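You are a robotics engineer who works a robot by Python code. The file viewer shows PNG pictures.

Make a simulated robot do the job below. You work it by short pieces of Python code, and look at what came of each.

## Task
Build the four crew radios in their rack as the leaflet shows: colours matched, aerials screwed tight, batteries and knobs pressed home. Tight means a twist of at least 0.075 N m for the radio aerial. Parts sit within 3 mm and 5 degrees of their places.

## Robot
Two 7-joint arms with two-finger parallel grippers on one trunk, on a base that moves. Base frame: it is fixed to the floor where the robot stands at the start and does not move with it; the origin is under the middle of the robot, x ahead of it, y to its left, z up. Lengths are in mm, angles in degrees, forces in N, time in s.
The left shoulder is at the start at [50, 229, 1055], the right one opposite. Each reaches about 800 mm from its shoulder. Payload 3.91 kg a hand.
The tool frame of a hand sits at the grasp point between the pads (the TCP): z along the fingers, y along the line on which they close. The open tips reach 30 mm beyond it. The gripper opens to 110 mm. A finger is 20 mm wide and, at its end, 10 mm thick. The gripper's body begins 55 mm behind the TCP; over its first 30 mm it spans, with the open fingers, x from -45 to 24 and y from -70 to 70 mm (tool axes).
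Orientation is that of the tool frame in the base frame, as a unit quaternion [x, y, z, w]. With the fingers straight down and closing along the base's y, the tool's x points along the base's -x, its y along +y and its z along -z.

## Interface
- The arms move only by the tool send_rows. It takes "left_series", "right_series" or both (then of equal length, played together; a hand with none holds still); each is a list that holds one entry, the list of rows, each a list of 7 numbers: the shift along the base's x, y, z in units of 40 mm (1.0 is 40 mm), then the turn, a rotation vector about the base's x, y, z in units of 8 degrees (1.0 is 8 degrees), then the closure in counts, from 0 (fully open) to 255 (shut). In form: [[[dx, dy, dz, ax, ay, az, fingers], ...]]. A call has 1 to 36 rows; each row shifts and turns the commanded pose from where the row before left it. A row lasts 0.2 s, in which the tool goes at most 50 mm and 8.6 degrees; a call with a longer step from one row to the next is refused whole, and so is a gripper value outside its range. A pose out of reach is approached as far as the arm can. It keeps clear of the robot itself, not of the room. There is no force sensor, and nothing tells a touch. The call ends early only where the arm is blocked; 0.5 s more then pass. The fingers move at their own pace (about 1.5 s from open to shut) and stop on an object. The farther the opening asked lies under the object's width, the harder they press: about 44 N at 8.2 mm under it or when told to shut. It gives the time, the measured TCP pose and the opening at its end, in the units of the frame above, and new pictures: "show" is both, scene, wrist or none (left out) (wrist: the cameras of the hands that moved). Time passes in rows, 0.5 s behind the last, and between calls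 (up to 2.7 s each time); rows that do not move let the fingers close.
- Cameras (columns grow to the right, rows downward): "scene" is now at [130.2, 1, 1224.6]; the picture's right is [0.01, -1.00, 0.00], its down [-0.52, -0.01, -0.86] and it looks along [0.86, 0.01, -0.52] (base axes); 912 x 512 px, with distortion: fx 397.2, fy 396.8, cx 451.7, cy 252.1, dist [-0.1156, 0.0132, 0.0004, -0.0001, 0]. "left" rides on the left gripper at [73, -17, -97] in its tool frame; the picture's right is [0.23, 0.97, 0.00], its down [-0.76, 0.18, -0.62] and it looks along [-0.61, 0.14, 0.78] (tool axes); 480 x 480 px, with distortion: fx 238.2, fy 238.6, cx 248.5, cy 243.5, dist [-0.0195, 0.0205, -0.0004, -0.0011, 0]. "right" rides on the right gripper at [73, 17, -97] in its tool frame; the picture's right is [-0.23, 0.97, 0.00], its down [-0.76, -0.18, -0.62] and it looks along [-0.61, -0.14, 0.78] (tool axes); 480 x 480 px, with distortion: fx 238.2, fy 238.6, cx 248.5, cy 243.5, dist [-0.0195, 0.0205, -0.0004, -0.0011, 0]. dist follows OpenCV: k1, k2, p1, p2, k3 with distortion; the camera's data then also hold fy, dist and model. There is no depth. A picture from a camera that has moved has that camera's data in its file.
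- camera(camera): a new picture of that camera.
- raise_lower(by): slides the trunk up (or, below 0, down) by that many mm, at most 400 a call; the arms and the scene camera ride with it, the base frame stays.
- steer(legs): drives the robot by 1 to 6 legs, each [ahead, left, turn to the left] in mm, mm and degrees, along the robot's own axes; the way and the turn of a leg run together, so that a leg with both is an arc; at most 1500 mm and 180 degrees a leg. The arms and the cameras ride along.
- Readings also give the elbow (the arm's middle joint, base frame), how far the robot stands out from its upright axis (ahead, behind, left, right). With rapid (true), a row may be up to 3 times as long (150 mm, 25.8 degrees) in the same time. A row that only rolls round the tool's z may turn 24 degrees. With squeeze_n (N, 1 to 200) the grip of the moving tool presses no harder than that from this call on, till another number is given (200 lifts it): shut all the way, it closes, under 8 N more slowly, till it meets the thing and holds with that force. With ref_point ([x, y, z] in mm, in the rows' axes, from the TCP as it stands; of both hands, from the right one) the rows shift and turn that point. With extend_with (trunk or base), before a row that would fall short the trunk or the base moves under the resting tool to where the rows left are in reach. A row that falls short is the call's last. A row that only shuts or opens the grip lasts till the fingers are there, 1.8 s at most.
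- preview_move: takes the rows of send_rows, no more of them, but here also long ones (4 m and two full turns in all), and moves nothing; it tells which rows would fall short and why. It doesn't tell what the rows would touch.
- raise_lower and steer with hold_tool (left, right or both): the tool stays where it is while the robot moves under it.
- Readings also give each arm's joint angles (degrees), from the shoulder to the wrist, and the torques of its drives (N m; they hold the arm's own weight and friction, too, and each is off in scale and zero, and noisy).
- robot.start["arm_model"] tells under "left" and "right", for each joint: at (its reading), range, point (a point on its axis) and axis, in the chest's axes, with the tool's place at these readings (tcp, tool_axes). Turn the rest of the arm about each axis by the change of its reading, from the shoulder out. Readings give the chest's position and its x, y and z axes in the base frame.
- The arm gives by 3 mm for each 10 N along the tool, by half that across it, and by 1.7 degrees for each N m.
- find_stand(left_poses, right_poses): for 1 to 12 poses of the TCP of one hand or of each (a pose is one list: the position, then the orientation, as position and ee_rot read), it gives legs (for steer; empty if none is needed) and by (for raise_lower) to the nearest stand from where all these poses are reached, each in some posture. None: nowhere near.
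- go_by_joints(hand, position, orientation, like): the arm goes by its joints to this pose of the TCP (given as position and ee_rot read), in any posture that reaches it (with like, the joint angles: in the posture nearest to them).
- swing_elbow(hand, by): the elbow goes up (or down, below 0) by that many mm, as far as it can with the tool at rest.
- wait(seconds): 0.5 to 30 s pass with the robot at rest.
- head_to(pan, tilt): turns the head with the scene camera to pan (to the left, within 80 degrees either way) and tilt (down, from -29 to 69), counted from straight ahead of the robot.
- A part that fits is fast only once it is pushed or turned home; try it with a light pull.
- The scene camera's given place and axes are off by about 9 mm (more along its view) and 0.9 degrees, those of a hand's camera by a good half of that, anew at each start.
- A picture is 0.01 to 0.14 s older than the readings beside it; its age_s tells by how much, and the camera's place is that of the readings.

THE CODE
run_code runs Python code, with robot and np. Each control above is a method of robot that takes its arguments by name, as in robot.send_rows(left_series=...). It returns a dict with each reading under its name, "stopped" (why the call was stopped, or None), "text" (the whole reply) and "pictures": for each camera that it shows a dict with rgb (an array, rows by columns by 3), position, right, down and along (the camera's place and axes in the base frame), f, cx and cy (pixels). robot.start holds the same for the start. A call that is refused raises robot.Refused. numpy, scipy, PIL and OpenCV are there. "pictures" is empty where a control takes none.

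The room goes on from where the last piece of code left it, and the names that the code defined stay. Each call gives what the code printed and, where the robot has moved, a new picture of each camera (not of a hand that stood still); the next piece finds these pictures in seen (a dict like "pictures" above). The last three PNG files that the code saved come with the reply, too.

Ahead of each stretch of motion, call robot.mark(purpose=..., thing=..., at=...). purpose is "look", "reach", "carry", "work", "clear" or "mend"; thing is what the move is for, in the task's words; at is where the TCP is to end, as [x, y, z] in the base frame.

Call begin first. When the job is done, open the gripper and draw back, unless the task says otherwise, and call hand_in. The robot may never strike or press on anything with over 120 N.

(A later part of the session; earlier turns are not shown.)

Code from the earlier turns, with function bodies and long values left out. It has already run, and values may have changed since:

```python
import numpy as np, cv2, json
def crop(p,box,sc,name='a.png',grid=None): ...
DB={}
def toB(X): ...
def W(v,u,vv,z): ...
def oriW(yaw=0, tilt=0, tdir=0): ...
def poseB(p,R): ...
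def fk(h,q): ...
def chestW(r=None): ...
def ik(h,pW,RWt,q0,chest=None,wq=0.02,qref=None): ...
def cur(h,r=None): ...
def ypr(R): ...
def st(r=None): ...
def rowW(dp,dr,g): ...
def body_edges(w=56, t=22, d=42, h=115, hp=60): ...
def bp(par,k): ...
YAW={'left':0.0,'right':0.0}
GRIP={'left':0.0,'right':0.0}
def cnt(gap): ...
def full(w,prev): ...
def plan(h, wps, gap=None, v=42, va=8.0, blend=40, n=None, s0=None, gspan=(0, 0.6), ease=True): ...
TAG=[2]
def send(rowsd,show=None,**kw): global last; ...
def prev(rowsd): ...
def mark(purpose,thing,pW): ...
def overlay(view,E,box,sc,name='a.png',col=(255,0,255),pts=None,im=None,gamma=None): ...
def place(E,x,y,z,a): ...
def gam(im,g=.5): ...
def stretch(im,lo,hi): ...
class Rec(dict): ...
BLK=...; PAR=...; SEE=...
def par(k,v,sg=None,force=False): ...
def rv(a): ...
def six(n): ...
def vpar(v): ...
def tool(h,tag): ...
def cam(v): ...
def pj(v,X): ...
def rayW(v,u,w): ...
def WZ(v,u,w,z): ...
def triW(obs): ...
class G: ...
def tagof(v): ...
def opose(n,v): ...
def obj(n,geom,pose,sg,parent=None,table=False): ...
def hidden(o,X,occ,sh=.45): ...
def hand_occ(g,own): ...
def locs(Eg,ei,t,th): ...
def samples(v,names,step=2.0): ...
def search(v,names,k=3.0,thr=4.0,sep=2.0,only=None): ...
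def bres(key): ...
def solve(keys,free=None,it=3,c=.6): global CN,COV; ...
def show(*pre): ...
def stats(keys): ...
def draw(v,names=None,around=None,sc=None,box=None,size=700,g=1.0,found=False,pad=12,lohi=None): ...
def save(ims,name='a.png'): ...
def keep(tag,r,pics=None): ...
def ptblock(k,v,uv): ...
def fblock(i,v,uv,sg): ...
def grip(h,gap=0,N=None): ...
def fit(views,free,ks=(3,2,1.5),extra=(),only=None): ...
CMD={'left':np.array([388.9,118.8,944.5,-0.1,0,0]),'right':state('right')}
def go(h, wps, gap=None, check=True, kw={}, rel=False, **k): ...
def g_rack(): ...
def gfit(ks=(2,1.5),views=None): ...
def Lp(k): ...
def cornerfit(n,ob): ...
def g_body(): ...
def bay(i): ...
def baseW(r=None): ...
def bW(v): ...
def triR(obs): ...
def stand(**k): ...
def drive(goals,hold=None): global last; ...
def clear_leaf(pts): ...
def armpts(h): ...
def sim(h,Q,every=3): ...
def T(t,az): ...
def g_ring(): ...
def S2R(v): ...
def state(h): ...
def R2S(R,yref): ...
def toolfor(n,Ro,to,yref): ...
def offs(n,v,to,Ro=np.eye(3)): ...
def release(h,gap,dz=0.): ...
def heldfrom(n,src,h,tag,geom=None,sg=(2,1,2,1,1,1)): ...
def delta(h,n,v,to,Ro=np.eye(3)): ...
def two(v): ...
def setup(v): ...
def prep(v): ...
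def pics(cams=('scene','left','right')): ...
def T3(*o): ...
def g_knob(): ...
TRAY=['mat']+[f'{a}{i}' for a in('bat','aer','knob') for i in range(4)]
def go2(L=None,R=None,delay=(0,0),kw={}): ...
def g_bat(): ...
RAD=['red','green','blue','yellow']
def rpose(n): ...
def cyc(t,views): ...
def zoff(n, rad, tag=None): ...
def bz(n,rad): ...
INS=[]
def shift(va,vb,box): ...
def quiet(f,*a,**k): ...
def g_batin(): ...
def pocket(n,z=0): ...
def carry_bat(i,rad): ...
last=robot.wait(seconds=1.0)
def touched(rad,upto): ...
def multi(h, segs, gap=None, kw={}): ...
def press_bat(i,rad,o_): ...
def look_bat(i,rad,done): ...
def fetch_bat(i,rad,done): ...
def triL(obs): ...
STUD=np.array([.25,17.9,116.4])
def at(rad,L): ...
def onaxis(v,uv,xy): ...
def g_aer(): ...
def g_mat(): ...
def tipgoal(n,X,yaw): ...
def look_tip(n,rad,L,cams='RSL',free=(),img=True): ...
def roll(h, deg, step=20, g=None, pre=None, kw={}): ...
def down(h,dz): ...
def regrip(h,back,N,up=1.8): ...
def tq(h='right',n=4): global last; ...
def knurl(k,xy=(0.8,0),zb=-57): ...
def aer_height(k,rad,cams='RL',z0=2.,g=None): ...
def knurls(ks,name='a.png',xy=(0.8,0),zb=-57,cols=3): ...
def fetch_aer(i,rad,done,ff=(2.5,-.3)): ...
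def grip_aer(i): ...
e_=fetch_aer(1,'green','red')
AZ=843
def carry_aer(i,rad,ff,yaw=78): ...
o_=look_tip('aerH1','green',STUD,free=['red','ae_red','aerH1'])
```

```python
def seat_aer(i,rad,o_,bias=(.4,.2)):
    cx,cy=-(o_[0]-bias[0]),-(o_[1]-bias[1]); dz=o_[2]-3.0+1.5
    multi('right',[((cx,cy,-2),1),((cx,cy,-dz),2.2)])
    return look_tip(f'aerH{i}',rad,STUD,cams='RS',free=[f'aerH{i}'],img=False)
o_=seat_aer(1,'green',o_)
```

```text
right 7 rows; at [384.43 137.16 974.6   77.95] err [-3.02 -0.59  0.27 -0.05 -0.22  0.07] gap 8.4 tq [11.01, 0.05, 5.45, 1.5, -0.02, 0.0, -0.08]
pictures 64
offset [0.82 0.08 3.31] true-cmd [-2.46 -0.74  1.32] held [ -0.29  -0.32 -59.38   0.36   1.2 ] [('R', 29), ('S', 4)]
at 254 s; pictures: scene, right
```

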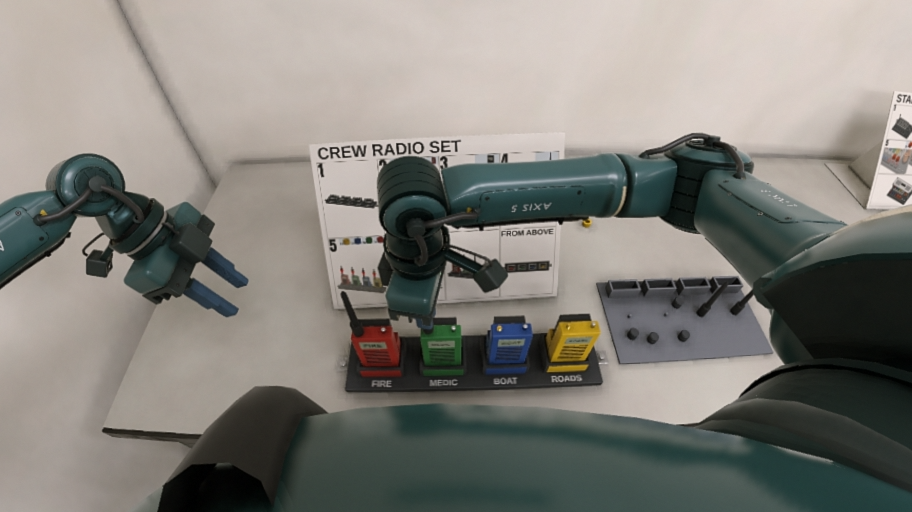

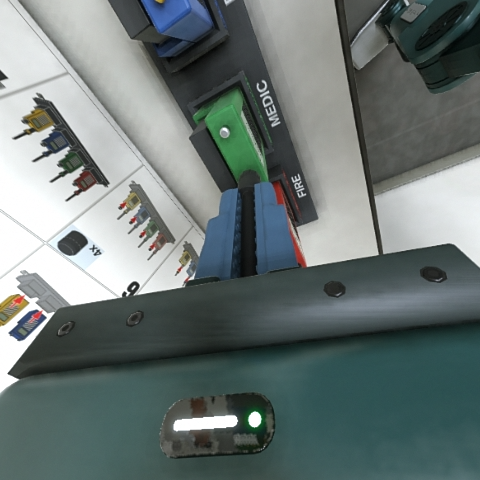

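```python
def stroke(h,deg,dz=.7,step=20):
    pre=down(h,dz) if dz else []
    n=int(np.ceil(abs(deg)/step)); tx=prev({h:pre+[[0,0,0,0,0,deg/n/8,GRIP[h]]]*n})[0]; assert 'every row' in tx,tx
    roll(h,deg,step=step,pre=pre); return last[h+'_joint torques'][6]
def regrip(h,back,N,up=0):
    roll(h,back,step=23.5,g=cnt(21),pre=[rowW([0,0,up],[0,0,0],cnt(21)),[0,0,0,0,0,0,cnt(21)]])
    send({h:[[0,0,0,0,0,0,255]]},squeeze_n=N); print('regrip',last[h+'_finger_gap'],last[h+'_joint torques'][6]); assert 7<last[h+'_finger_gap']<10
def screw(rad,full=332,N=26):
    mark('work',f'aerial of the {rad} radio',CMD['right']-[0,0,2,0,0,0]); T_=[]
    T_.append(stroke('right',-full,.8)); regrip('right',full,N,up=1.2)
    T_.append(stroke('right',-full)); regrip('right',full,N)
    T_.append(stroke('right',-full)); regrip('right',220,N)
    T_.append(stroke('right',-220,.4,step=15)); return T_
print(screw('green')); tq(n=2); k=pics(); print(aer_height(k,'green','R',0))
```

```text
roll -332 at [ 384.52  137.51  972.7  -254.45] err [-2.93 -0.24 -0.83 -0.45 -0.2   0.12] gap 8.4 q7 165.9 tq7 -0.03 [[10.0, -350.0]]
roll 332 at [384.68 138.21 973.1   78.06] err [-2.77  0.46 -1.63  0.06 -0.14 -0.07] gap 21.3 q7 -154.7 tq7 -0.1 [[340.0, -20.0]]
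regrip 8.8 -0.08
roll -332 at [ 384.66  137.5   972.6  -254.55] err [-2.79 -0.24 -1.43 -0.55 -0.04  0.16] gap 8.5 q7 166.2 tq7 -0.02 [[10.0, -350.0]]
roll 332 at [384.01 137.31 973.8   77.95] err [-3.43 -0.43 -0.23 -0.05 -0.22  0.07] gap 21.6 q7 -154.5 tq7 -0.07 [[340.0, -20.0]]
regrip 8.3 -0.02
roll -332 at [ 385.55  138.6   971.2  -254.29] err [-1.9   0.86 -2.13 -0.29 -0.29  0.18] gap 8.2 q7 166.1 tq7 -0.09 [[10.0, -350.0]]
roll 220 at [385.21 139.11 970.   -34.21] err [-2.24  1.37 -3.33 -0.21 -0.34 -0.13] gap 21.2 q7 -44.8 tq7 -0.06 [[230.0, -130.0]]
regrip 8.2 -0.02
roll -220 at [ 384.46  138.    972.   -254.29] err [-2.99  0.26 -0.93 -0.29 -0.04  0.16] gap 8.4 q7 165.9 tq7 0.07 [[10.0, -350.0]]
[-0.03, -0.02, -0.09, 0.07]
tq7 [0.07, -0.05, -0.02] 0.0
pictures 65
(np.float64(0.58), np.float64(0.83), array([382.99, 118.29, 796.68,  -0.09,   0.71,  -1.05]))
at 285 s; pictures: scene, right
```

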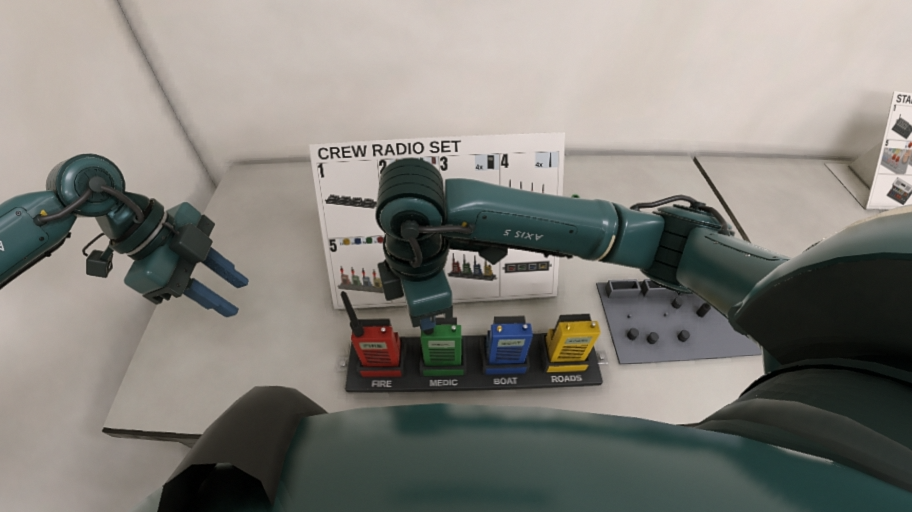

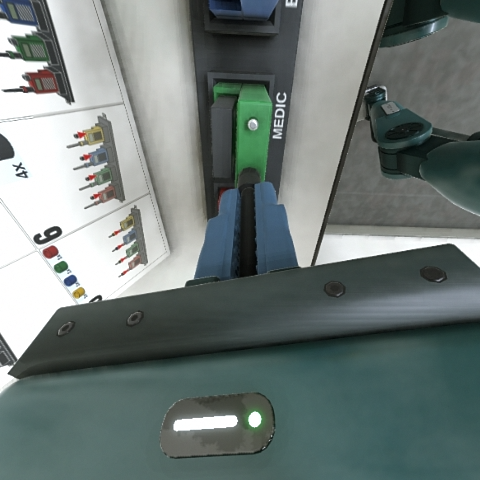

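```python
roll('right',-5,step=2.5); tq(n=2); k=pics(('right',)); knurls([65,k],xy=(0,0),zb=-59)
```

```text
roll -5 at [ 385.03  137.99  971.6  -258.81] err [-2.42  0.24 -1.33  0.19 -0.1   0.06] gap 8.4 q7 170.2 tq7 0.08 [[10.0, -350.0]]
tq7 [0.08, 0.05, -0.01] 0.04
pictures 66
at 287 s; pictures: scene, right, a.png
```

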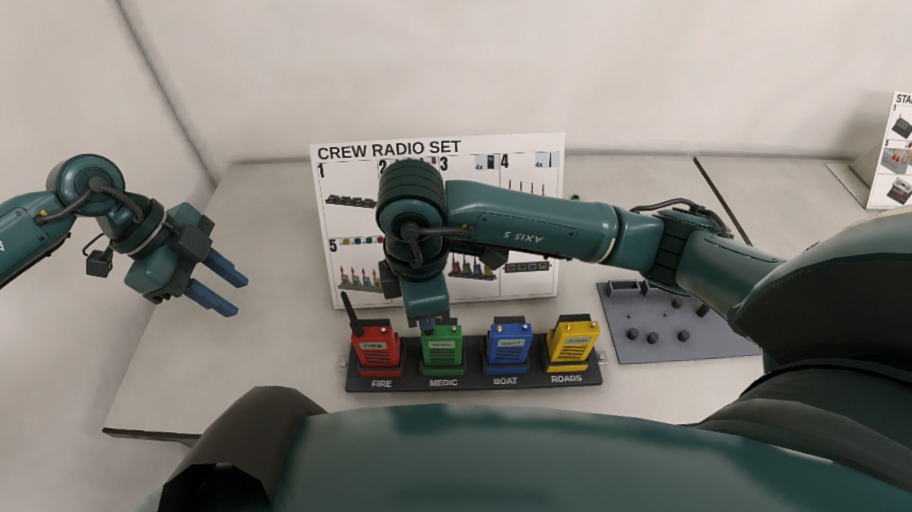

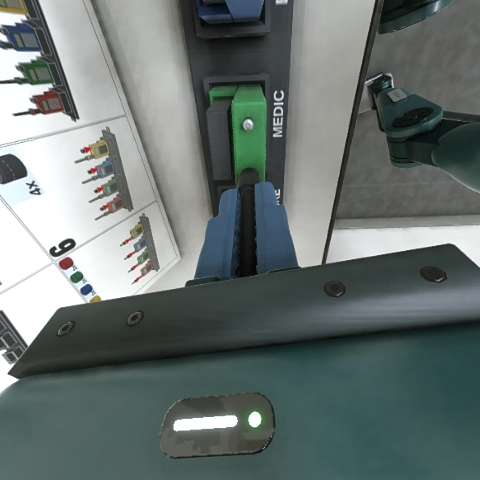

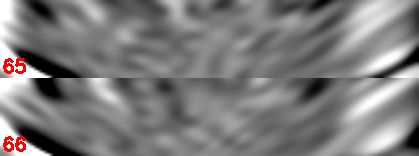

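```python
e_=fetch_aer(2,'blue','green')
if np.abs(e_[:2]).max()<2.5 and e_[2]>-2:
    grip_aer(2)
    if 7<last['right_finger_gap']<10:
        touched('green',TAG[0]); carry_aer(2,'blue',(1.5,-.3),yaw=76)
        o_=look_tip('aerH2','blue',STUD,cams='RS',free=['green','ae_green','aerH2'])
```

```text
Traceback (most recent call last):
  File "code98", line 2, in <module>
    e_=fetch_aer(2,'blue','green')
  File "code92", line 11, in fetch_aer
    tx=prev({'right':rows1+rows2})[0]; assert 'every row' in tx,tx
                                              ^^^^^^^^^^^^^^^^^
AssertionError: right hand would fall short: row 3 (row 3: joint 6, 7 at its end (1 is at the shoulder); short by 13.0 mm and 0.0 degrees; another posture of the arm reaches the last pose; with extend_with the robot looks for a place from which the rows are in reach)
at 287 s; pictures: scene, right
```

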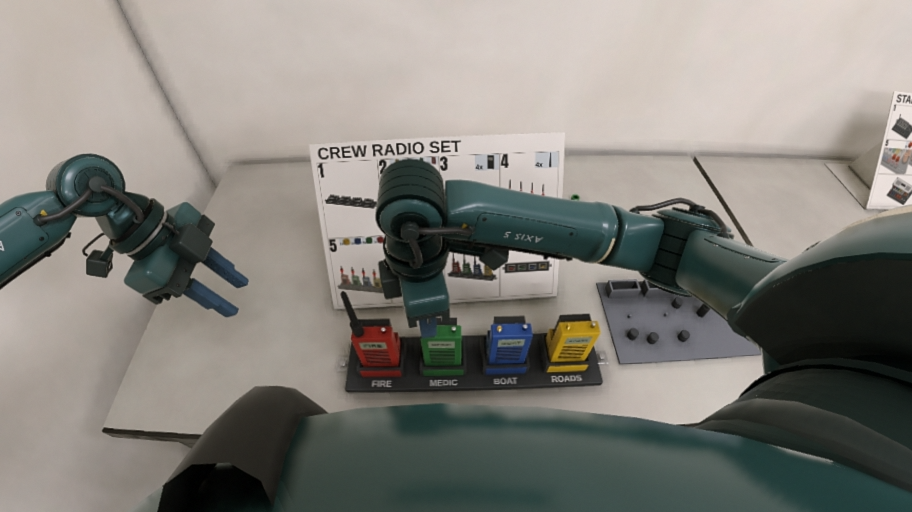

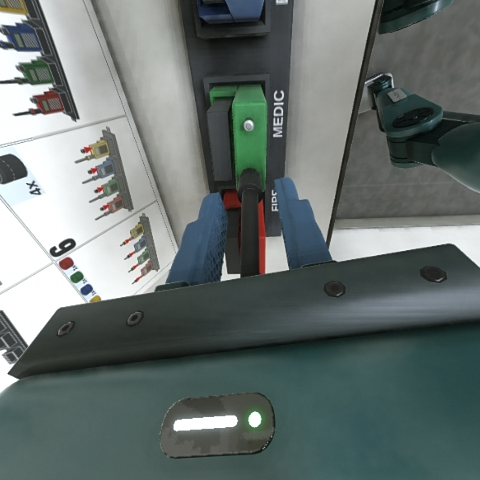

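```python
def fetch_aer(i,rad,done,ff=(2.5,-.3),rel=True):
    c_=CMD['right'].copy(); a=six(f'aer{i}'); G_=np.array([a[0]+ff[0],a[1]+ff[1],AZ+.5,-90,0,0])
    wps=[(c_[0],c_[1],1058,c_[3]+50,0,0),(c_[0]+25,c_[1]-70,1058,c_[3]+75),(G_[0],G_[1],965,-90),(G_[0],G_[1],880,-90)]
    rows1,Q1=plan('right',wps,s0=c_,blend=[14,40,35],v=36,gap=34,gspan=(0,0))
    rows2,Q2=plan('right',[G_],s0=Q1[-1],v=13,ease=False)
    for j,r_ in enumerate(rows2): r_[6]=cnt(34-10*(j+1)/len(rows2))
    tx=prev({'right':rows1+rows2})[0]; assert 'every row' in tx,tx
    if rel:
        mark('clear',f'aerial of the {done} radio',c_+[0,0,85,0,0,0]); release('right',32)
        obj('ae_'+done,g_aer,[.25,17.9,116.4,0,0,0],[.2,.2,1.5,.3,.3,1e-3],parent=done); INS.append('ae_'+done)
    mark('reach',f'aerial for the {rad} radio',G_)
    send({'right':rows1+rows2}); CMD['right']=G_.copy(); YAW['right']=-90; e_=state('right')[:3]-np.r_[a[:2],AZ]; print('at aerial, off by',e_,len(rows1+rows2))
    return e_
e_=fetch_aer(2,'blue','green',rel=False)
if np.abs(e_[:2]).max()<2.5 and e_[2]>-2:
    grip_aer(2)
    if 7<last['right_finger_gap']<10:
        touched('green',TAG[0]); carry_aer(2,'blue',(1.5,-.3),yaw=76)
        o_=look_tip('aerH2','blue',STUD,cams='RS',free=['green','ae_green','aerH2'])
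```

```text
at aerial, off by [-0.9   0.14 -1.7 ] 29
right gap 8.4 [ 468.   -367.91  841.4   -90.3    -0.      0.  ]
pictures 67
[  0.3    0.01 -58.57   0.    -0.06  90.29]
err [-3.97  1.08 -1.97 -0.44 -0.32 -0.27] [61.4, 54.7, -80.5, 128.0, -111.6, 89.3, -161.8] [[350.0, -10.0]]
pictures 68
offset [-1.29  0.03 11.63] true-cmd [-3.48  0.56 -1.05] held [  0.35  -0.12 -58.5    0.42   0.69] [('R', 28)]
at 301 s; pictures: scene, right, a.png
```

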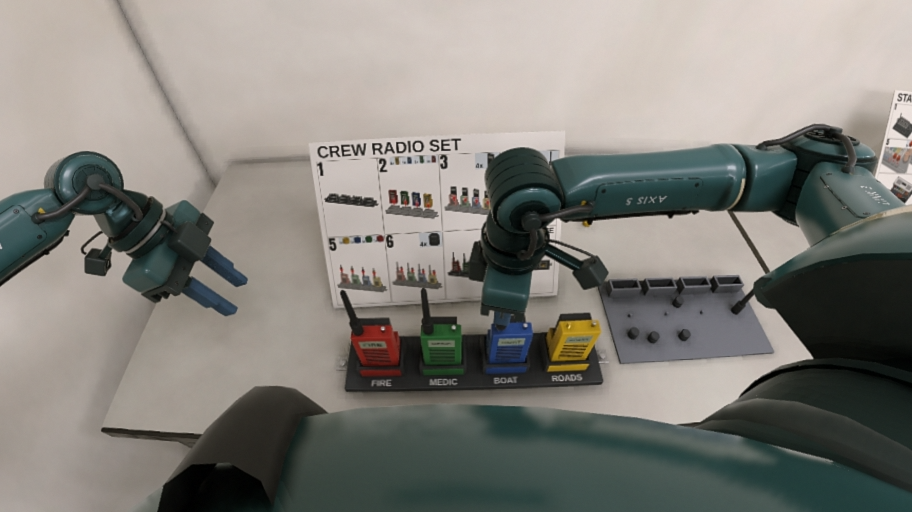

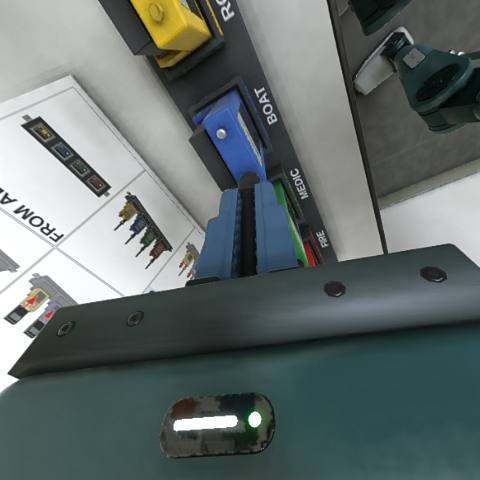

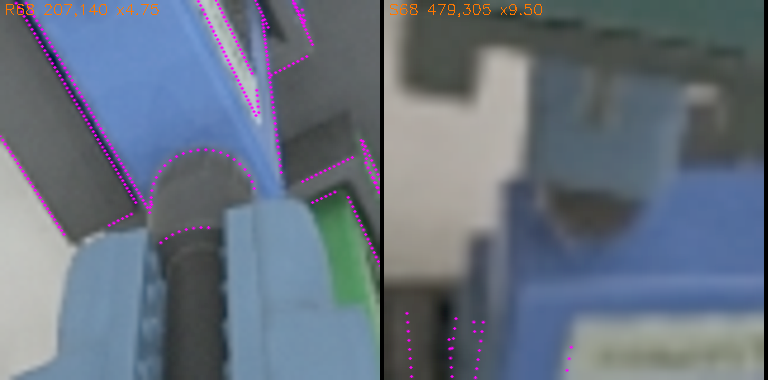

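```python
o_=seat_aer(2,'blue',o_,bias=(0,.1))
if 1.5<o_[2]<4.6:
    print(screw('blue',full=330,N=32)); k=pics(('right','scene')); print(aer_height(k,'blue','R',0))
```

```text
right 7 rows; at [383.31  36.23 971.8   75.56] err [-3.35  1.02 -1.65 -0.44 -0.21 -0.3 ] gap 8.4 tq [8.82, 1.85, 4.54, 1.42, 0.23, 0.27, -0.1]
pictures 69
offset [0.79 0.74 2.33] true-cmd [-3.39  0.71  0.04] held [  0.24  -0.14 -58.51   0.3    1.  ] [('R', 28)]
roll -330 at [ 383.2    35.17  971.7  -254.45] err [-3.46 -0.04 -0.95 -0.45  0.16  0.04] gap 8.4 q7 157.3 tq7 -0.01 [[20.0, -340.0]]
roll 330 at [382.83  34.69 974.1   75.92] err [-3.83 -0.52  0.25 -0.08 -0.11  0.03] gap 21.5 q7 -161.8 tq7 -0.08 [[350.0, -10.0]]
regrip 8.6 -0.13
roll -330 at [ 382.96   34.55  971.   -254.13] err [-3.69 -0.67 -2.15 -0.13 -0.26  0.02] gap 8.6 q7 157.8 tq7 -0.1 [[20.0, -340.0]]
roll 330 at [383.14  35.53 970.6   75.92] err [-3.51  0.32 -2.55 -0.08 -0.25 -0.05] gap 21.5 q7 -161.8 tq7 -0.07 [[350.0, -10.0]]
regrip 8.4 -0.1
roll -330 at [ 385.39   35.03  972.9  -253.72] err [-1.27 -0.18  0.45  0.28  0.06  0.1 ] gap 8.4 q7 157.4 tq7 -0.05 [[20.0, -340.0]]
roll 220 at [383.34  35.31 970.7  -34.05] err [-3.31  0.1  -1.75 -0.05 -0.18 -0.14] gap 21.6 q7 -54.3 tq7 -0.11 [[240.0, -120.0]]
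regrip 8.1 -0.05
roll -220 at [ 383.74   36.5   971.6  -254.13] err [-2.91  1.29 -0.45 -0.13 -0.12 -0.2 ] gap 8.3 q7 157.7 tq7 0.1 [[20.0, -340.0]]
[-0.01, -0.1, -0.05, 0.1]
pictures 70
(np.float64(-0.1), np.float64(0.8), array([383.25,  18.28, 796.46,   0.08,   0.27,  -1.39]))
at 333 s; pictures: scene, right
```

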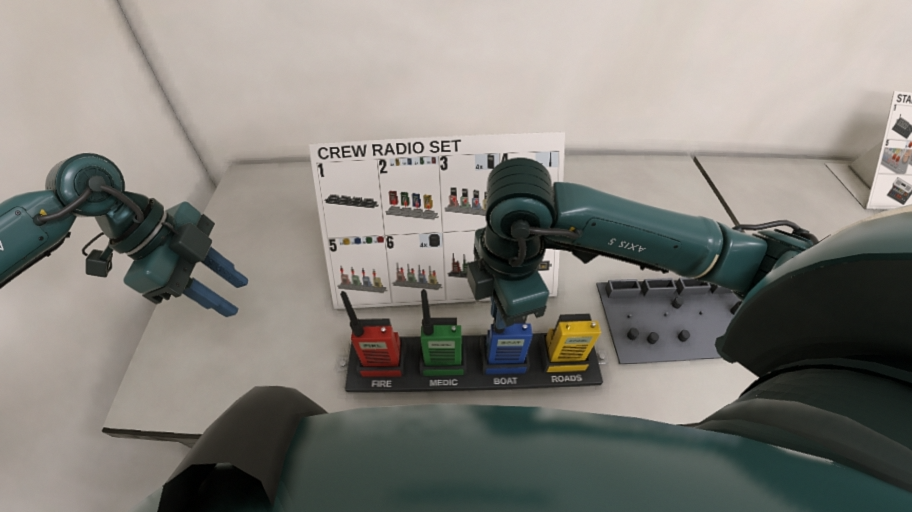

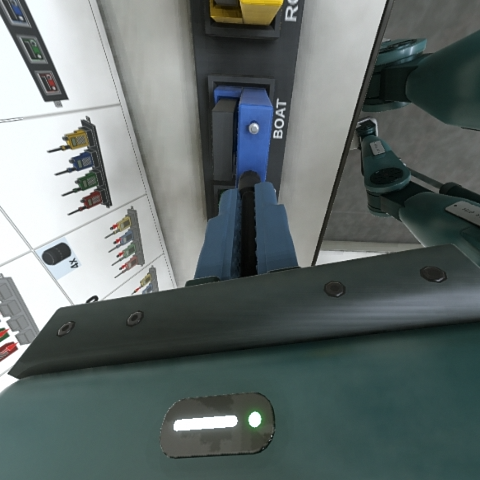

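```python
roll('right',-10,step=5); t7=last['right_joint torques'][6]
if t7>=0.05:
    e_=fetch_aer(3,'yellow','blue',ff=(2.8,-.3))
    if np.abs(e_[:2]).max()<2.5 and e_[2]>-2:
        grip_aer(3)
        if 7<last['right_finger_gap']<10:
            touched('blue',TAG[0]); carry_aer(3,'yellow',(2.5,0),yaw=62)
            o_=look_tip('aerH3','yellow',STUD,cams='RS',free=['blue','ae_blue','aerH3'])
```

```text
roll -10 at [ 383.18   36.66  971.8  -263.84] err [-3.47  1.45 -0.25  0.16 -0.05 -0.1 ] gap 8.3 q7 166.7 tq7 0.09 [[10.0, -350.0]]
at aerial, off by [-2.31 -0.17 -1.9 ] 29
right gap 8.8 [ 468.32 -440.8   841.1   -90.04   -0.22    0.35]
pictures 71
[ -0.17  -0.32 -57.86  -0.27  -0.35  89.98]
err [-4.21  0.25 -2.69 -0.21 -0.34  0.06] [42.5, 74.7, -63.8, 133.9, -112.0, 84.0, -162.5] [[350.0, -10.0]]
pictures 72
offset [-1.48 -0.01 10.95] true-cmd [-3.61  0.28 -1.45] held [ -0.59   0.   -57.93   0.13   1.31] [('R', 30)]
at 348 s; pictures: scene, right, a.png
```

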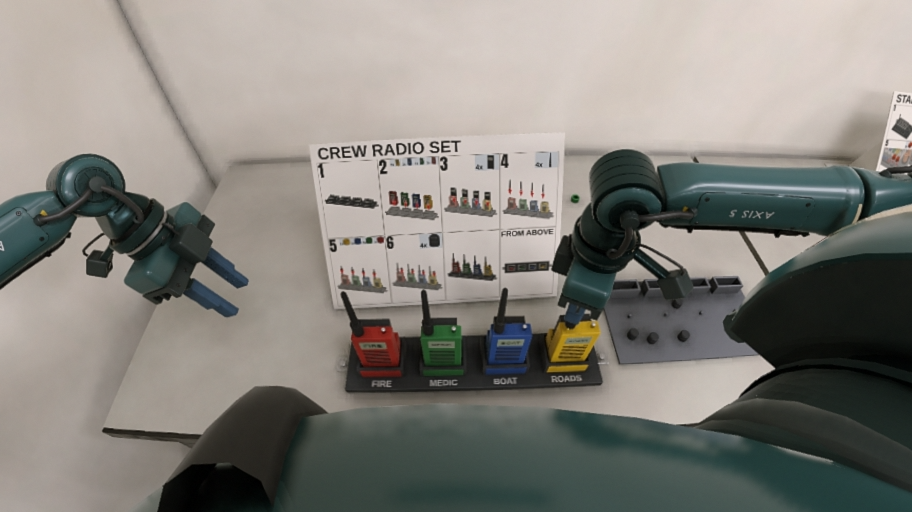

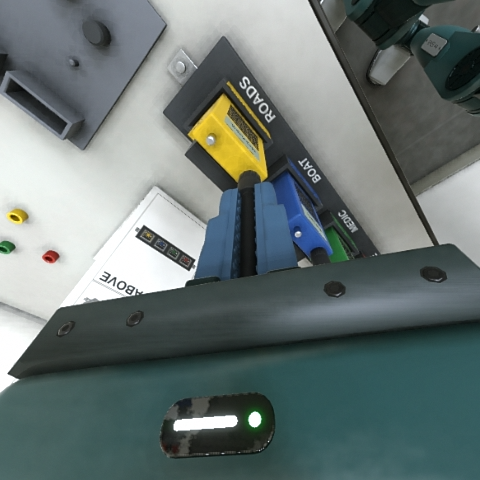

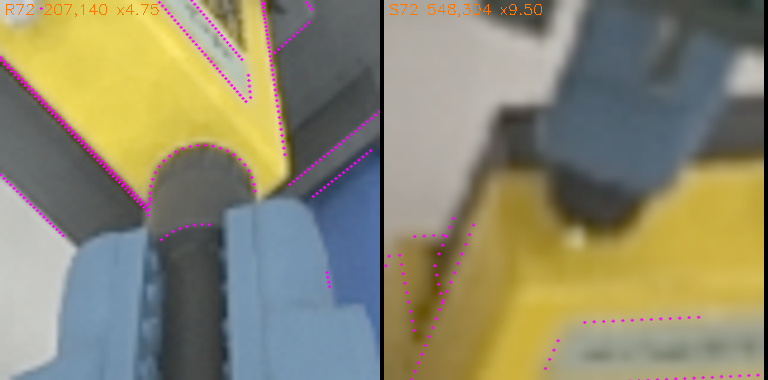

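```python
def screw(rad,full=332,N=26,up=1.2):
    mark('work',f'aerial of the {rad} radio',CMD['right']-[0,0,2,0,0,0]); T_=[]
    T_.append(stroke('right',-full,.8)); regrip('right',full,N,up=up)
    T_.append(stroke('right',-full)); regrip('right',full,N)
    T_.append(stroke('right',-full)); regrip('right',230,N)
    T_.append(stroke('right',-220,.4,step=15)); roll('right',-12,step=6); T_.append(last['right_joint torques'][6]); return T_
o_=seat_aer(3,'yellow',o_,bias=(0,.1))
if 1.5<o_[2]<4.6:
    print(screw('yellow',full=330,N=32,up=2.4)); k=pics(('right','scene')); print(aer_height(k,'yellow','R',0))
```

```text
right 7 rows; at [383.07 -61.4  973.3   61.79] err [-4.32  0.87 -0.33 -0.21 -0.36 -0.06] gap 8.4 tq [6.11, 4.75, 4.62, 1.49, -0.08, -0.01, -0.04]
pictures 73
offset [0.44 0.34 2.86] true-cmd [-3.27  0.71  0.12] held [ -0.65  -0.05 -57.89   0.02   1.44] [('R', 32)]
roll -330 at [ 384.28  -63.28  971.5  -267.94] err [-3.11 -1.01 -1.33  0.06 -0.06  0.15] gap 8.4 q7 164.0 tq7 -0.06 [[10.0, -340.0]]
roll 330 at [384.32 -62.01 973.7   62.26] err [-3.07  0.26 -1.53  0.26 -0.36 -0.06] gap 21.4 q7 -163.2 tq7 -0.1 [[340.0, -10.0]]
regrip 8.4 -0.12
roll -330 at [ 383.    -61.47  971.8  -268.19] err [-4.39  0.8  -2.73 -0.19 -0.09 -0.21] gap 8.4 q7 164.7 tq7 -0.01 [[10.0, -340.0]]
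roll 330 at [383.88 -62.56 972.9   62.15] err [-3.51 -0.29 -1.63  0.15 -0.11  0.02] gap 21.4 q7 -163.2 tq7 -0.08 [[340.0, -10.0]]
regrip 8.5 -0.11
roll -330 at [ 384.31  -62.29  971.3  -268.04] err [-3.08 -0.02 -2.53 -0.04 -0.15 -0.06] gap 8.4 q7 164.0 tq7 -0.05 [[10.0, -340.0]]
roll 230 at [384.59 -62.3  971.4  -37.79] err [-2.79 -0.03 -2.43  0.21 -0.17 -0.15] gap 21.3 q7 -63.9 tq7 -0.01 [[240.0, -110.0]]
regrip 8.4 -0.08
roll -220 at [ 384.19  -61.72  971.6  -257.63] err [-3.2   0.55 -1.83  0.37 -0.31 -0.09] gap 8.3 q7 154.1 tq7 0.03 [[20.0, -330.0]]
roll -12 at [ 382.88  -60.61  972.2  -270.04] err [-4.51  1.65 -1.23 -0.04 -0.41 -0.07] gap 8.3 q7 166.2 tq7 0.08 [[20.0, -340.0]]
[-0.06, -0.01, -0.05, 0.03, 0.08]
pictures 74
(np.float64(1.11), np.float64(0.81), array([383.63, -80.51, 796.12,   0.6 ,  -0.11,  -1.09]))
at 381 s; pictures: scene, right
```

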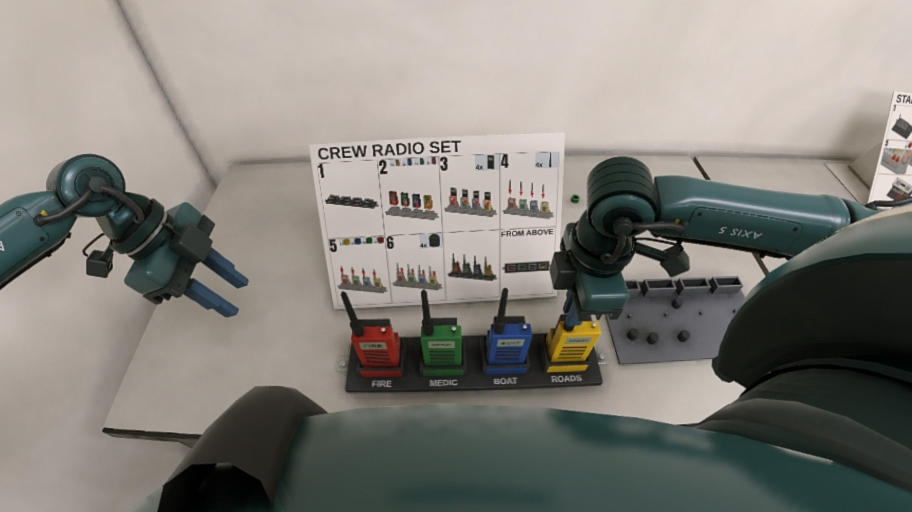

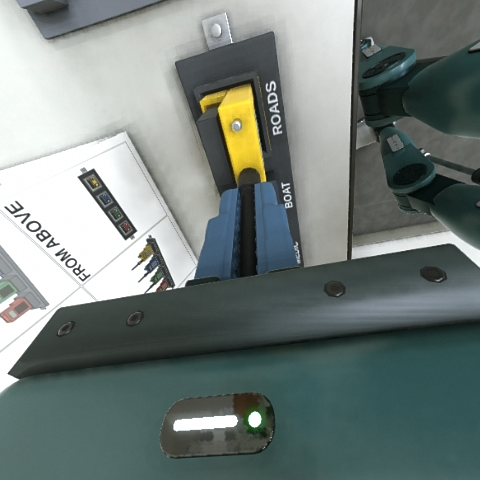

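```python
regrip('right',110,32); roll('right',-90,step=15); a1=last['right_joint torques'][6]; roll('right',-15,step=7.5); print(a1,last['right_joint torques'][6])
k=pics(('right','scene')); print(aer_height(k,'yellow','R',0))
```

```text
roll 110 at [ 384.58  -62.58  971.7  -159.81] err [-2.8  -0.31 -1.73  0.19 -0.49  0.13] gap 21.4 q7 57.2 tq7 -0.07 [[130.0, -230.0]]
regrip 7.9 -0.11
roll -90 at [ 384.24  -62.22  971.7  -249.97] err [-3.15  0.05 -1.73  0.03 -0.16 -0.03] gap 8.0 q7 146.2 tq7 0.04 [[40.0, -320.0]]
roll -15 at [ 384.36  -62.93  972.   -265.01] err [-3.03 -0.66 -1.43 -0.01 -0.1  -0.21] gap 8.0 q7 160.8 tq7 0.09 [[10.0, -330.0]]
0.04 0.09
pictures 75
(np.float64(0.35), np.float64(0.81), array([383.28, -80.8 , 796.38,   0.65,   0.12,  -0.89]))
at 387 s; pictures: scene, right
```

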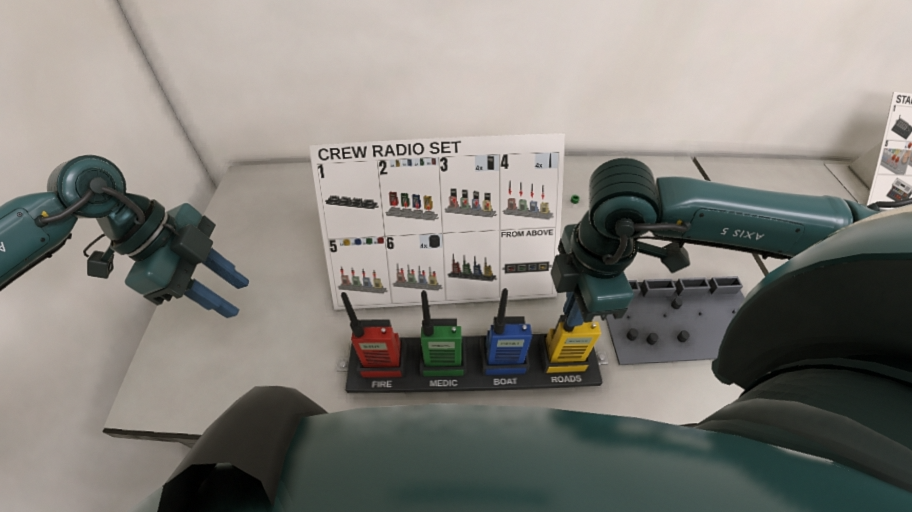

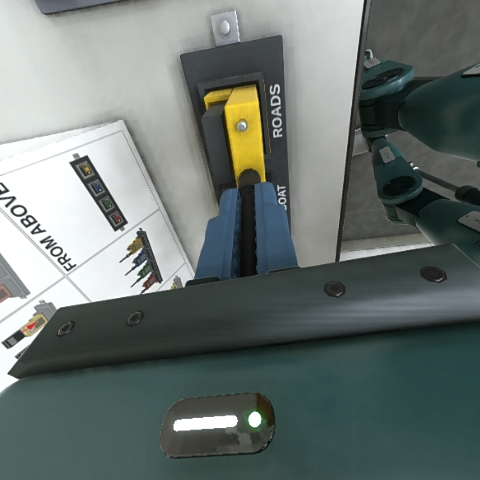

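```python
roll('right',-10,step=10,pre=[[0,0,0,0,0,0,255]]*2,kw=dict(squeeze_n=42)); k2=pics(('right',))
save([stretch(crop(DB[f'R{j}'],(230,162,270,198),14,None),15,90) for j in(k,k2)])
knurls([k,k2],'b.png',xy=(-.3,0),zb=-59)
```

```text
roll -10 at [ 384.28  -63.14  971.7  -274.77] err [-3.11 -0.87 -1.73  0.23 -0.15 -0.07] gap 7.9 q7 170.4 tq7 0.14 [[0.0, -340.0]]
pictures 76
at 387 s; pictures: scene, right, a.png, b.png
```

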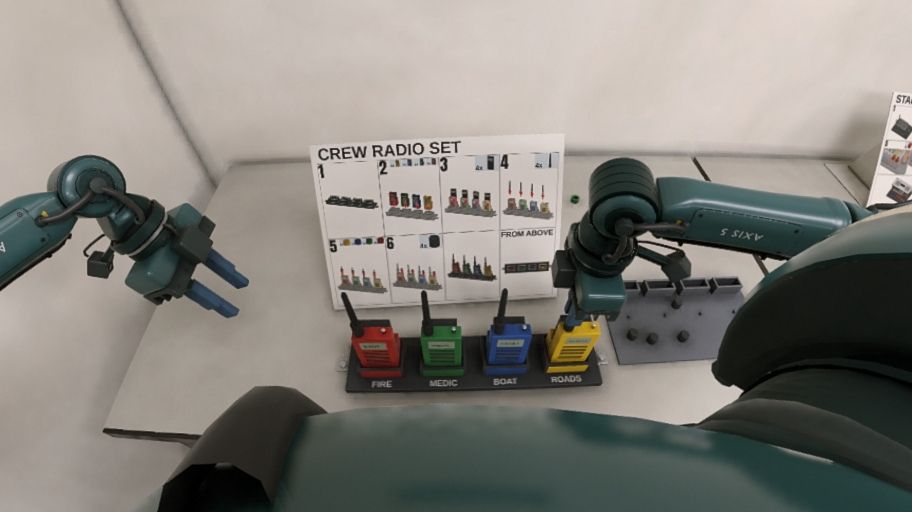

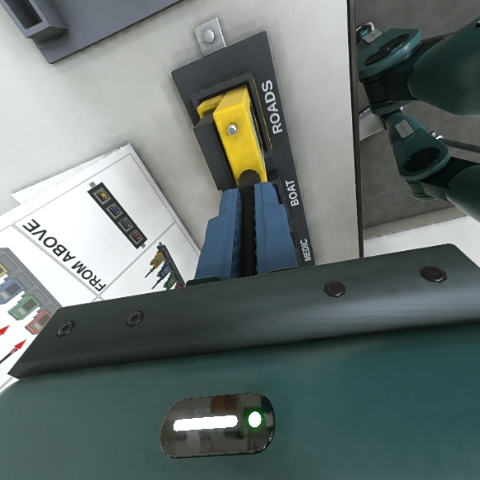

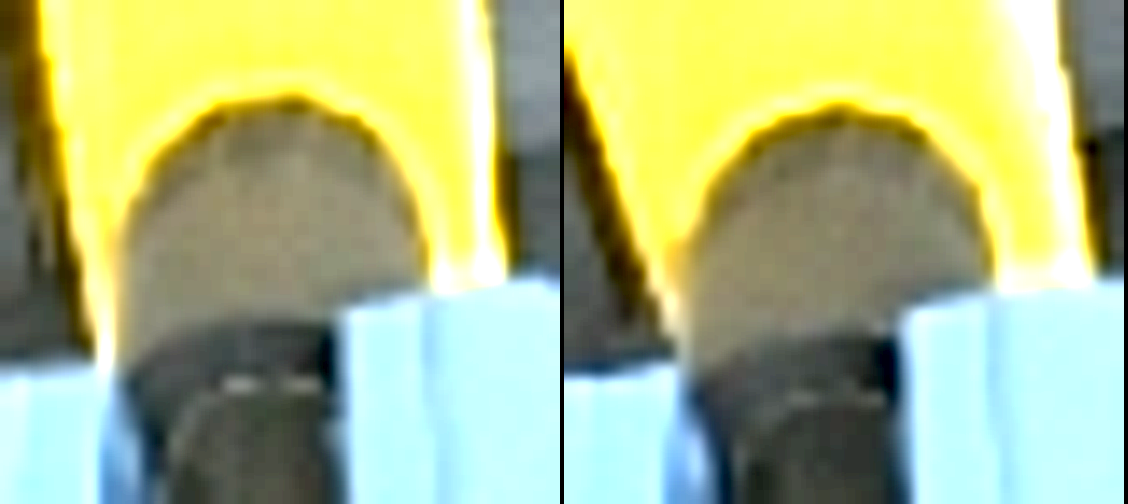

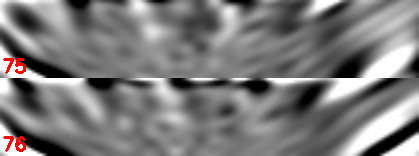

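```python
def leafview(v,u0,u1,w0,w1,sc=5):
    A=np.array([PAR['pt.leafBL.'+a] for a in'xyz']);B=np.array([PAR['pt.leafBR.'+a] for a in'xyz']);C=np.array([PAR['pt.leafTL.'+a] for a in'xyz'])
    eu=(B-A)/np.linalg.norm(B-A); ew=(C-A)/np.linalg.norm(C-A)
    uu,ww=np.meshgrid(np.arange(u0,u1,1/sc),np.arange(w1,w0,-1/sc)); X=A+uu[...,None]*eu+ww[...,None]*ew
    px=pj(v,X.reshape(-1,3)).reshape(*uu.shape,2).astype(np.float32); return cv2.remap(DB[v]['rgb'],px[...,0],px[...,1],cv2.INTER_CUBIC)
save([leafview('R65',105,315,20,135,3.4),leafview('R70',210,415,20,135,3.4)],'a.png')
save([leafview('L24',5,210,20,135,3.4),leafview('R70',210,310,30,105,7)],'b.png')
for nm,xy in dict(ringR=(755,-137.6),ringG=(786.4,-192),ringY=(705,-199.4)).items(): obj(nm,g_ring,[*xy,0,0,0,0],[8,8,1e-3,1e-3,1e-3,1e-3],table=True)
print(triW([('L20',331,288),('S9',150,319),('R72',50,257)]),triW([('L20',382,268),('S9',159,293),('R72',6,247)]),triW([('L19',351,297),('S9',187,302),('R72',17,216)]))
save([crop(DB['L20'],(310,250,400,305),8,None),crop(DB['L11'],(105,108,145,148),11,None)],'c.png')
```

```text
(array([ 757.22, -138.33,  785.86]), [array([-0.2,  0.1]), array([-0.6, -0.1]), array([ 0. , -0.6])]) (array([ 789.3 , -192.56,  785.48]), [array([ 0.4, -0. ]), array([0.1, 0.5]), array([-0.6,  0.2])]) (array([ 709.5 , -201.45,  787.33]), [array([-0.8, -0.1]), array([0.1, 0.1]), array([-1.2,  0.1])])
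at 387 s; pictures: a.png, b.png, c.png
```

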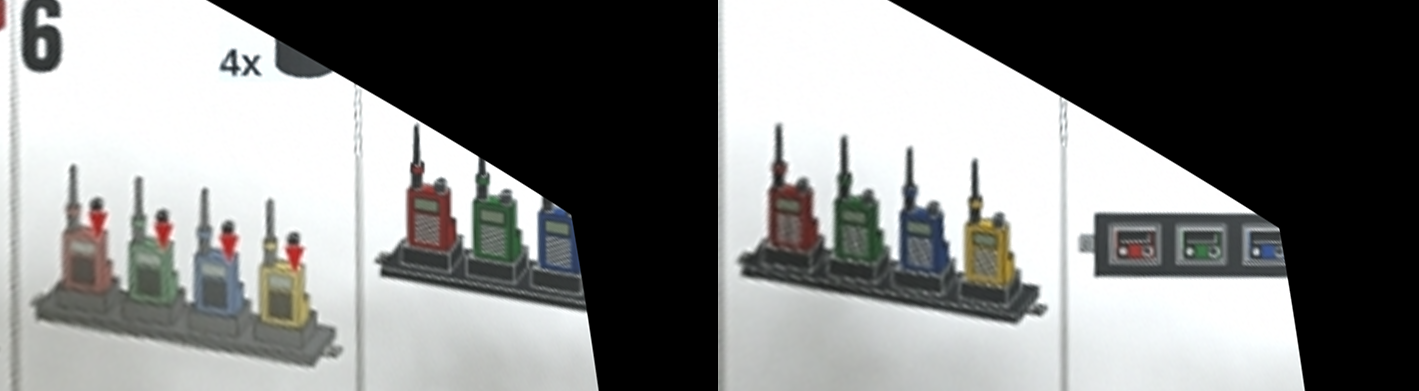

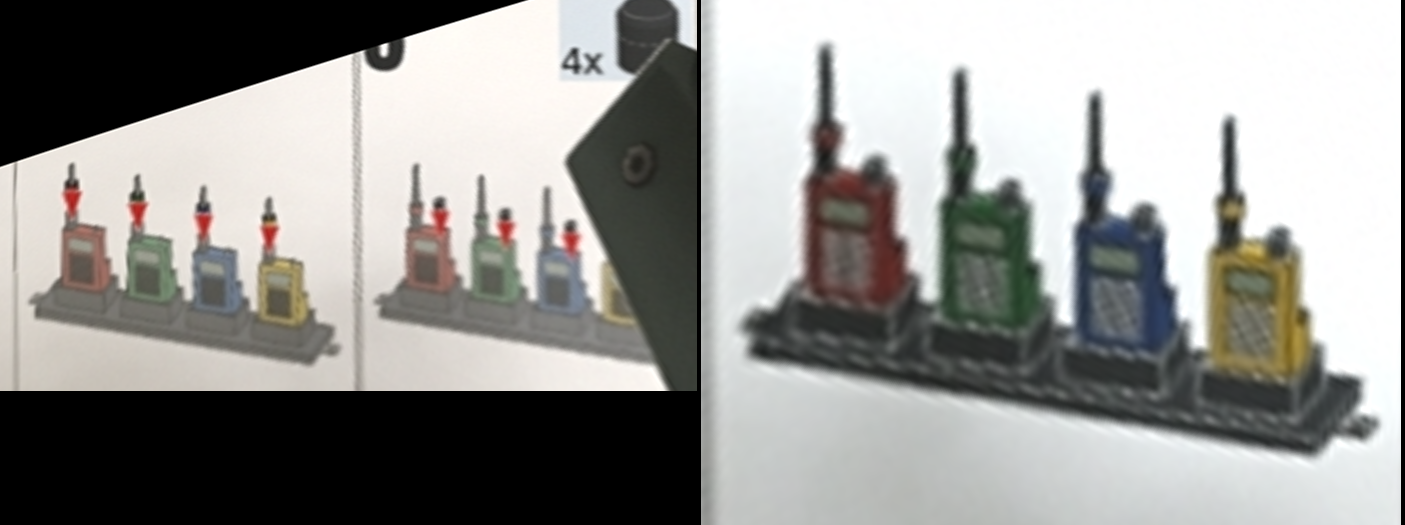

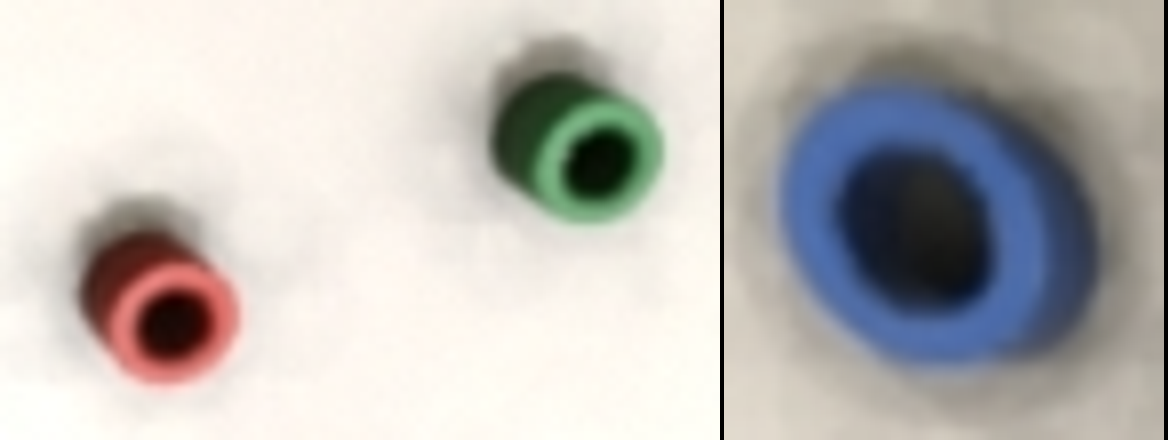

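```python
print('left wall foot',WZ('L7',362,222,100),WZ('L7',478,248,100),WZ('L7',362,226,100),'S0',WZ('S0',100,400,0),WZ('S0',250,328,0))
print('corner',triW([('S2',130,120),('S0',350,78)])[0],triW([('S2',160,160),('S0',353,100)])[0])
o1,d1=rayW('S2',130,118); o2,d2=rayW('S0',349,50); s_=np.linalg.solve(np.c_[d1[:2],-d2[:2]],(o2-o1)[:2]); print('corner xy',o1+s_[0]*d1)
print('prop',WZ('L19',275,285,783),WZ('L10',433,287,783),WZ('L10',166,257,783),WZ('L25',447,168,783))
PAR['rg.ro']=8.6;PAR['rg.ri']=5.3;PAR['rg.h']=12
for nm,xy in dict(ringR=(757.2,-138.3),ringG=(789.3,-192.6),ringY=(709,-201.4)).items(): PAR[nm+'.x'],PAR[nm+'.y']=xy
vs=dict(L20=['ringR','ringG'],L19=['ringG','ringY'],S9=['ringR','ringG','ringY'],R72=['ringR','ringY'],R2=['ringR','ringG','ringY'],S2=['ringR','ringG','ringY'],S8=['ringG','ringY'],L14=['ringB'],L15=['ringB'],L11=['ringB'],L10=['ringB'],L7=['ringB'])
for v,ns in vs.items(): SEE[v]=[x for x in SEE.get(v,[]) if x not in ns]+ns
for k_ in(3,2,1.2):
    for v in vs: search(v,SEE[v],k_,only=vs[v])
    solve([k for k in BLK if k[0] in vs],lambda x:x.startswith('ring') or x.startswith('rg.') or x.split('.')[0] in vs,it=2,c=k_/3)
show('rg','ringR','ringG','ringY','ringB'); stats([k for k in BLK if k[1].startswith('ring')])
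```

```text
left wall foot [-210.01  732.19  100.  ] [-1035.22   744.88   100.  ] [-224.73  758.    100.  ] S0 [-501.66  703.35    0.  ] [150.79 660.46   0.  ]
corner [978.98 804.86 971.31] [938.24 745.72 875.25]
corner xy [1032.35  857.34  943.32]
prop [711.71 -89.19 783.  ] [709.99 -90.39 783.  ] [695.14 330.06 783.  ] [694.16 333.14 783.  ]
rg ro=9.57(0.05) ri=5.64(0.07) h=10.52(0.18)
ringR x=755.69(0.21) y=-137.79(0.17)
ringG x=788.32(0.17) y=-192.62(0.19)
ringY x=708.62(0.20) y=-200.38(0.17)
ringB x=857.90(0.10) y=353.18(0.12)
L8/ringB:14,0.15 L9/ringB:13,0.19 L20/ringR:32,0.89 L20/ringG:34,1.10 L19/ringG:48,0.24 L19/ringY:17,0.38 S9/ringR:10,0.24 S9/ringG:9,0.20 S9/ringY:8,0.31 R72/ringR:20,0.33 R72/ringY:26,0.39 R2/ringY:2,0.34 S2/ringR:7,0.60 S2/ringG:7,0.56 S2/ringY:8,0.31 S8/ringG:7,0.39 S8/ringY:8,0.23 L14/ringB:30,0.17 L11/ringB:71,0.33 L10/ringB:47,0.23 L7/ringB:12,0.18
at 387 s; pictures: none, as the robot has not moved
```

```python
c_=CMD['right'].copy(); mark('clear','aerial of the yellow radio',c_+[0,0,100,0,0,0]); release('right',34)
obj('ae_yellow',g_aer,[.25,17.9,116.4,0,0,0],[.2,.2,1.5,.3,.3,1e-3],parent='yellow'); INS.append('ae_yellow')
go2(R=dict(wps=[(c_[0],c_[1],1058,c_[3]+50,0,0),(410,-150,1085,-195,0,0)],blend=14,v=34),
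    L=dict(wps=[(430,380,1100,227,-15,0)],gap=40,v=30))
st(); print(last['stands out']); t=pics(); touched('yellow',t)
ns=['rack']+RAD+INS
fit({f'S{t}':ns,f'R{t}':ns,f'L{t}':ns},RAD+INS,ks=(2.5,1.5))
```

```text
left 10 rows; at [ 430.18  379.47 1101.1   227.08  -15.06    0.07] err [ 0.18 -0.53  1.1   0.08 -0.06  0.07] gap 39.7 q [93.2, 28.8, -93.0, 97.4, -102.5, 89.3, 94.3]
right 13 rows; at [ 408.78 -151.36 1082.1  -194.86   -0.31    0.09] err [-1.22 -1.36 -2.9   0.14 -0.31  0.09] gap 34.0 q [35.6, 99.6, -41.2, 133.4, -88.2, 80.7, 74.0]
left [ 430.18  379.47 1101.1 ] yaw,tilt,dir [-132.92   15.06   46.81] gap 39.7 q [93.2, 28.8, -93.0, 97.4, -102.5, 89.3, 94.3] tq [11.82, 0.32, 4.17, -0.09, -0.37, -0.17, -0.11] elb [ 176.  548. 1294.]
right [ 408.78 -151.36 1082.1 ] yaw,tilt,dir [165.14   0.32 -30.91] gap 34.0 q [35.6, 99.6, -41.2, 133.4, -88.2, 80.7, 74.0] tq [4.68, 7.3, 5.06, -0.89, 0.07, -0.04, -0.13] elb [ 237. -395. 1319.]
chest (array([   2.28,   91.05, 1278.1 ]), np.float64(21.63464875663569)) t 391.3 stopped None {"left joints allow a turn about the tool's z of": [260.0, -80.0], "right joints allow a turn about the tool's z of": [90.0, -240.0]}
[559.0, 295.0, 420.0, 603.0]
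pictures 77
S77/rack:550,0.28 S77/red:53,0.33 S77/green:50,0.17 S77/blue:50,0.43 S77/yellow:57,0.33 S77/in_yellow:9,0.05 S77/in_blue:10,0.09 S77/in_green:14,0.03 S77/in_red:13,0.17 S77/ae_red:48,0.25 S77/ae_green:45,0.22 S77/ae_blue:49,0.24 S77/ae_yellow:51,0.20 R77/rack:345,0.54 R77/red:16,0.39 R77/green:30,0.31 R77/blue:35,0.34 R77/yellow:23,0.55 R77/in_yellow:53,0.29 R77/in_blue:35,0.24 R77/in_green:19,0.30 R77/in_red:19,0.24 R77/ae_red:31,0.16 R77/ae_green:43,0.14 R77/ae_blue:55,0.15 R77/ae_yellow:17,0.34 L77/rack:64,0.71 L77/red:13,0.32 L77/in_red:8,0.18 L77/ae_red:13,0.76
red x=383.56(0.27) y=217.77(0.27) z=796.24(0.28) a=0.10(0.14) b=0.21(0.14) c=0.21(0.26)
green x=383.75(0.25) y=118.76(0.26) z=796.42(0.26) a=0.13(0.14) b=0.03(0.13) c=-1.08(0.24)
blue x=383.52(0.27) y=18.94(0.28) z=796.06(0.28) a=0.10(0.14) b=0.09(0.14) c=-0.92(0.27)
yellow x=383.50(0.28) y=-81.61(0.26) z=796.45(0.29) a=-0.42(0.14) b=-0.06(0.14) c=-0.85(0.26)
in_yellow x=21.01(0.33) y=-0.42(0.35) z=2.56(0.37) a=0.20(0.21) b=-0.16(0.20) c=-0.26(0.36)
in_blue x=20.93(0.32) y=-0.23(0.37) z=3.46(0.38) a=0.22(0.21) b=-0.13(0.20) c=-0.19(0.39)
in_green x=20.73(0.33) y=0.03(0.37) z=2.99(0.37) a=0.09(0.21) b=-0.11(0.21) c=-0.26(0.41)
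in_red x=20.71(0.33) y=0.01(0.37) z=3.71(0.34) a=0.15(0.22) b=-0.19(0.21) c=-0.28(0.36)
ae_red x=0.32(0.14) y=17.98(0.16) z=116.51(0.33) a=0.03(0.20) b=-0.05(0.19)
ae_green x=0.16(0.15) y=17.85(0.16) z=115.99(0.36) a=-0.15(0.19) b=0.09(0.18)
ae_blue x=0.18(0.15) y=17.91(0.16) z=116.64(0.35) a=-0.08(0.19) b=0.11(0.18)
ae_yellow x=0.01(0.16) y=18.08(0.16) z=118.83(0.38) a=0.02(0.20) b=-0.32(0.20)
S77 x=-0.07(0.34) y=0.05(0.35) z=-0.20(0.29) a=-0.02(0.03) b=-0.00(0.03) c=0.00(0.03)
R77 x=-0.62(0.24) y=0.75(0.22) z=0.60(0.32) a=0.09(0.04) b=0.01(0.05) c=0.01(0.03)
L77 x=-0.37(0.32) y=-0.05(0.37) z=0.33(0.50) a=-0.00(0.06) b=0.12(0.06) c=-0.01(0.07)
at 391 s; pictures: scene, right, left
```

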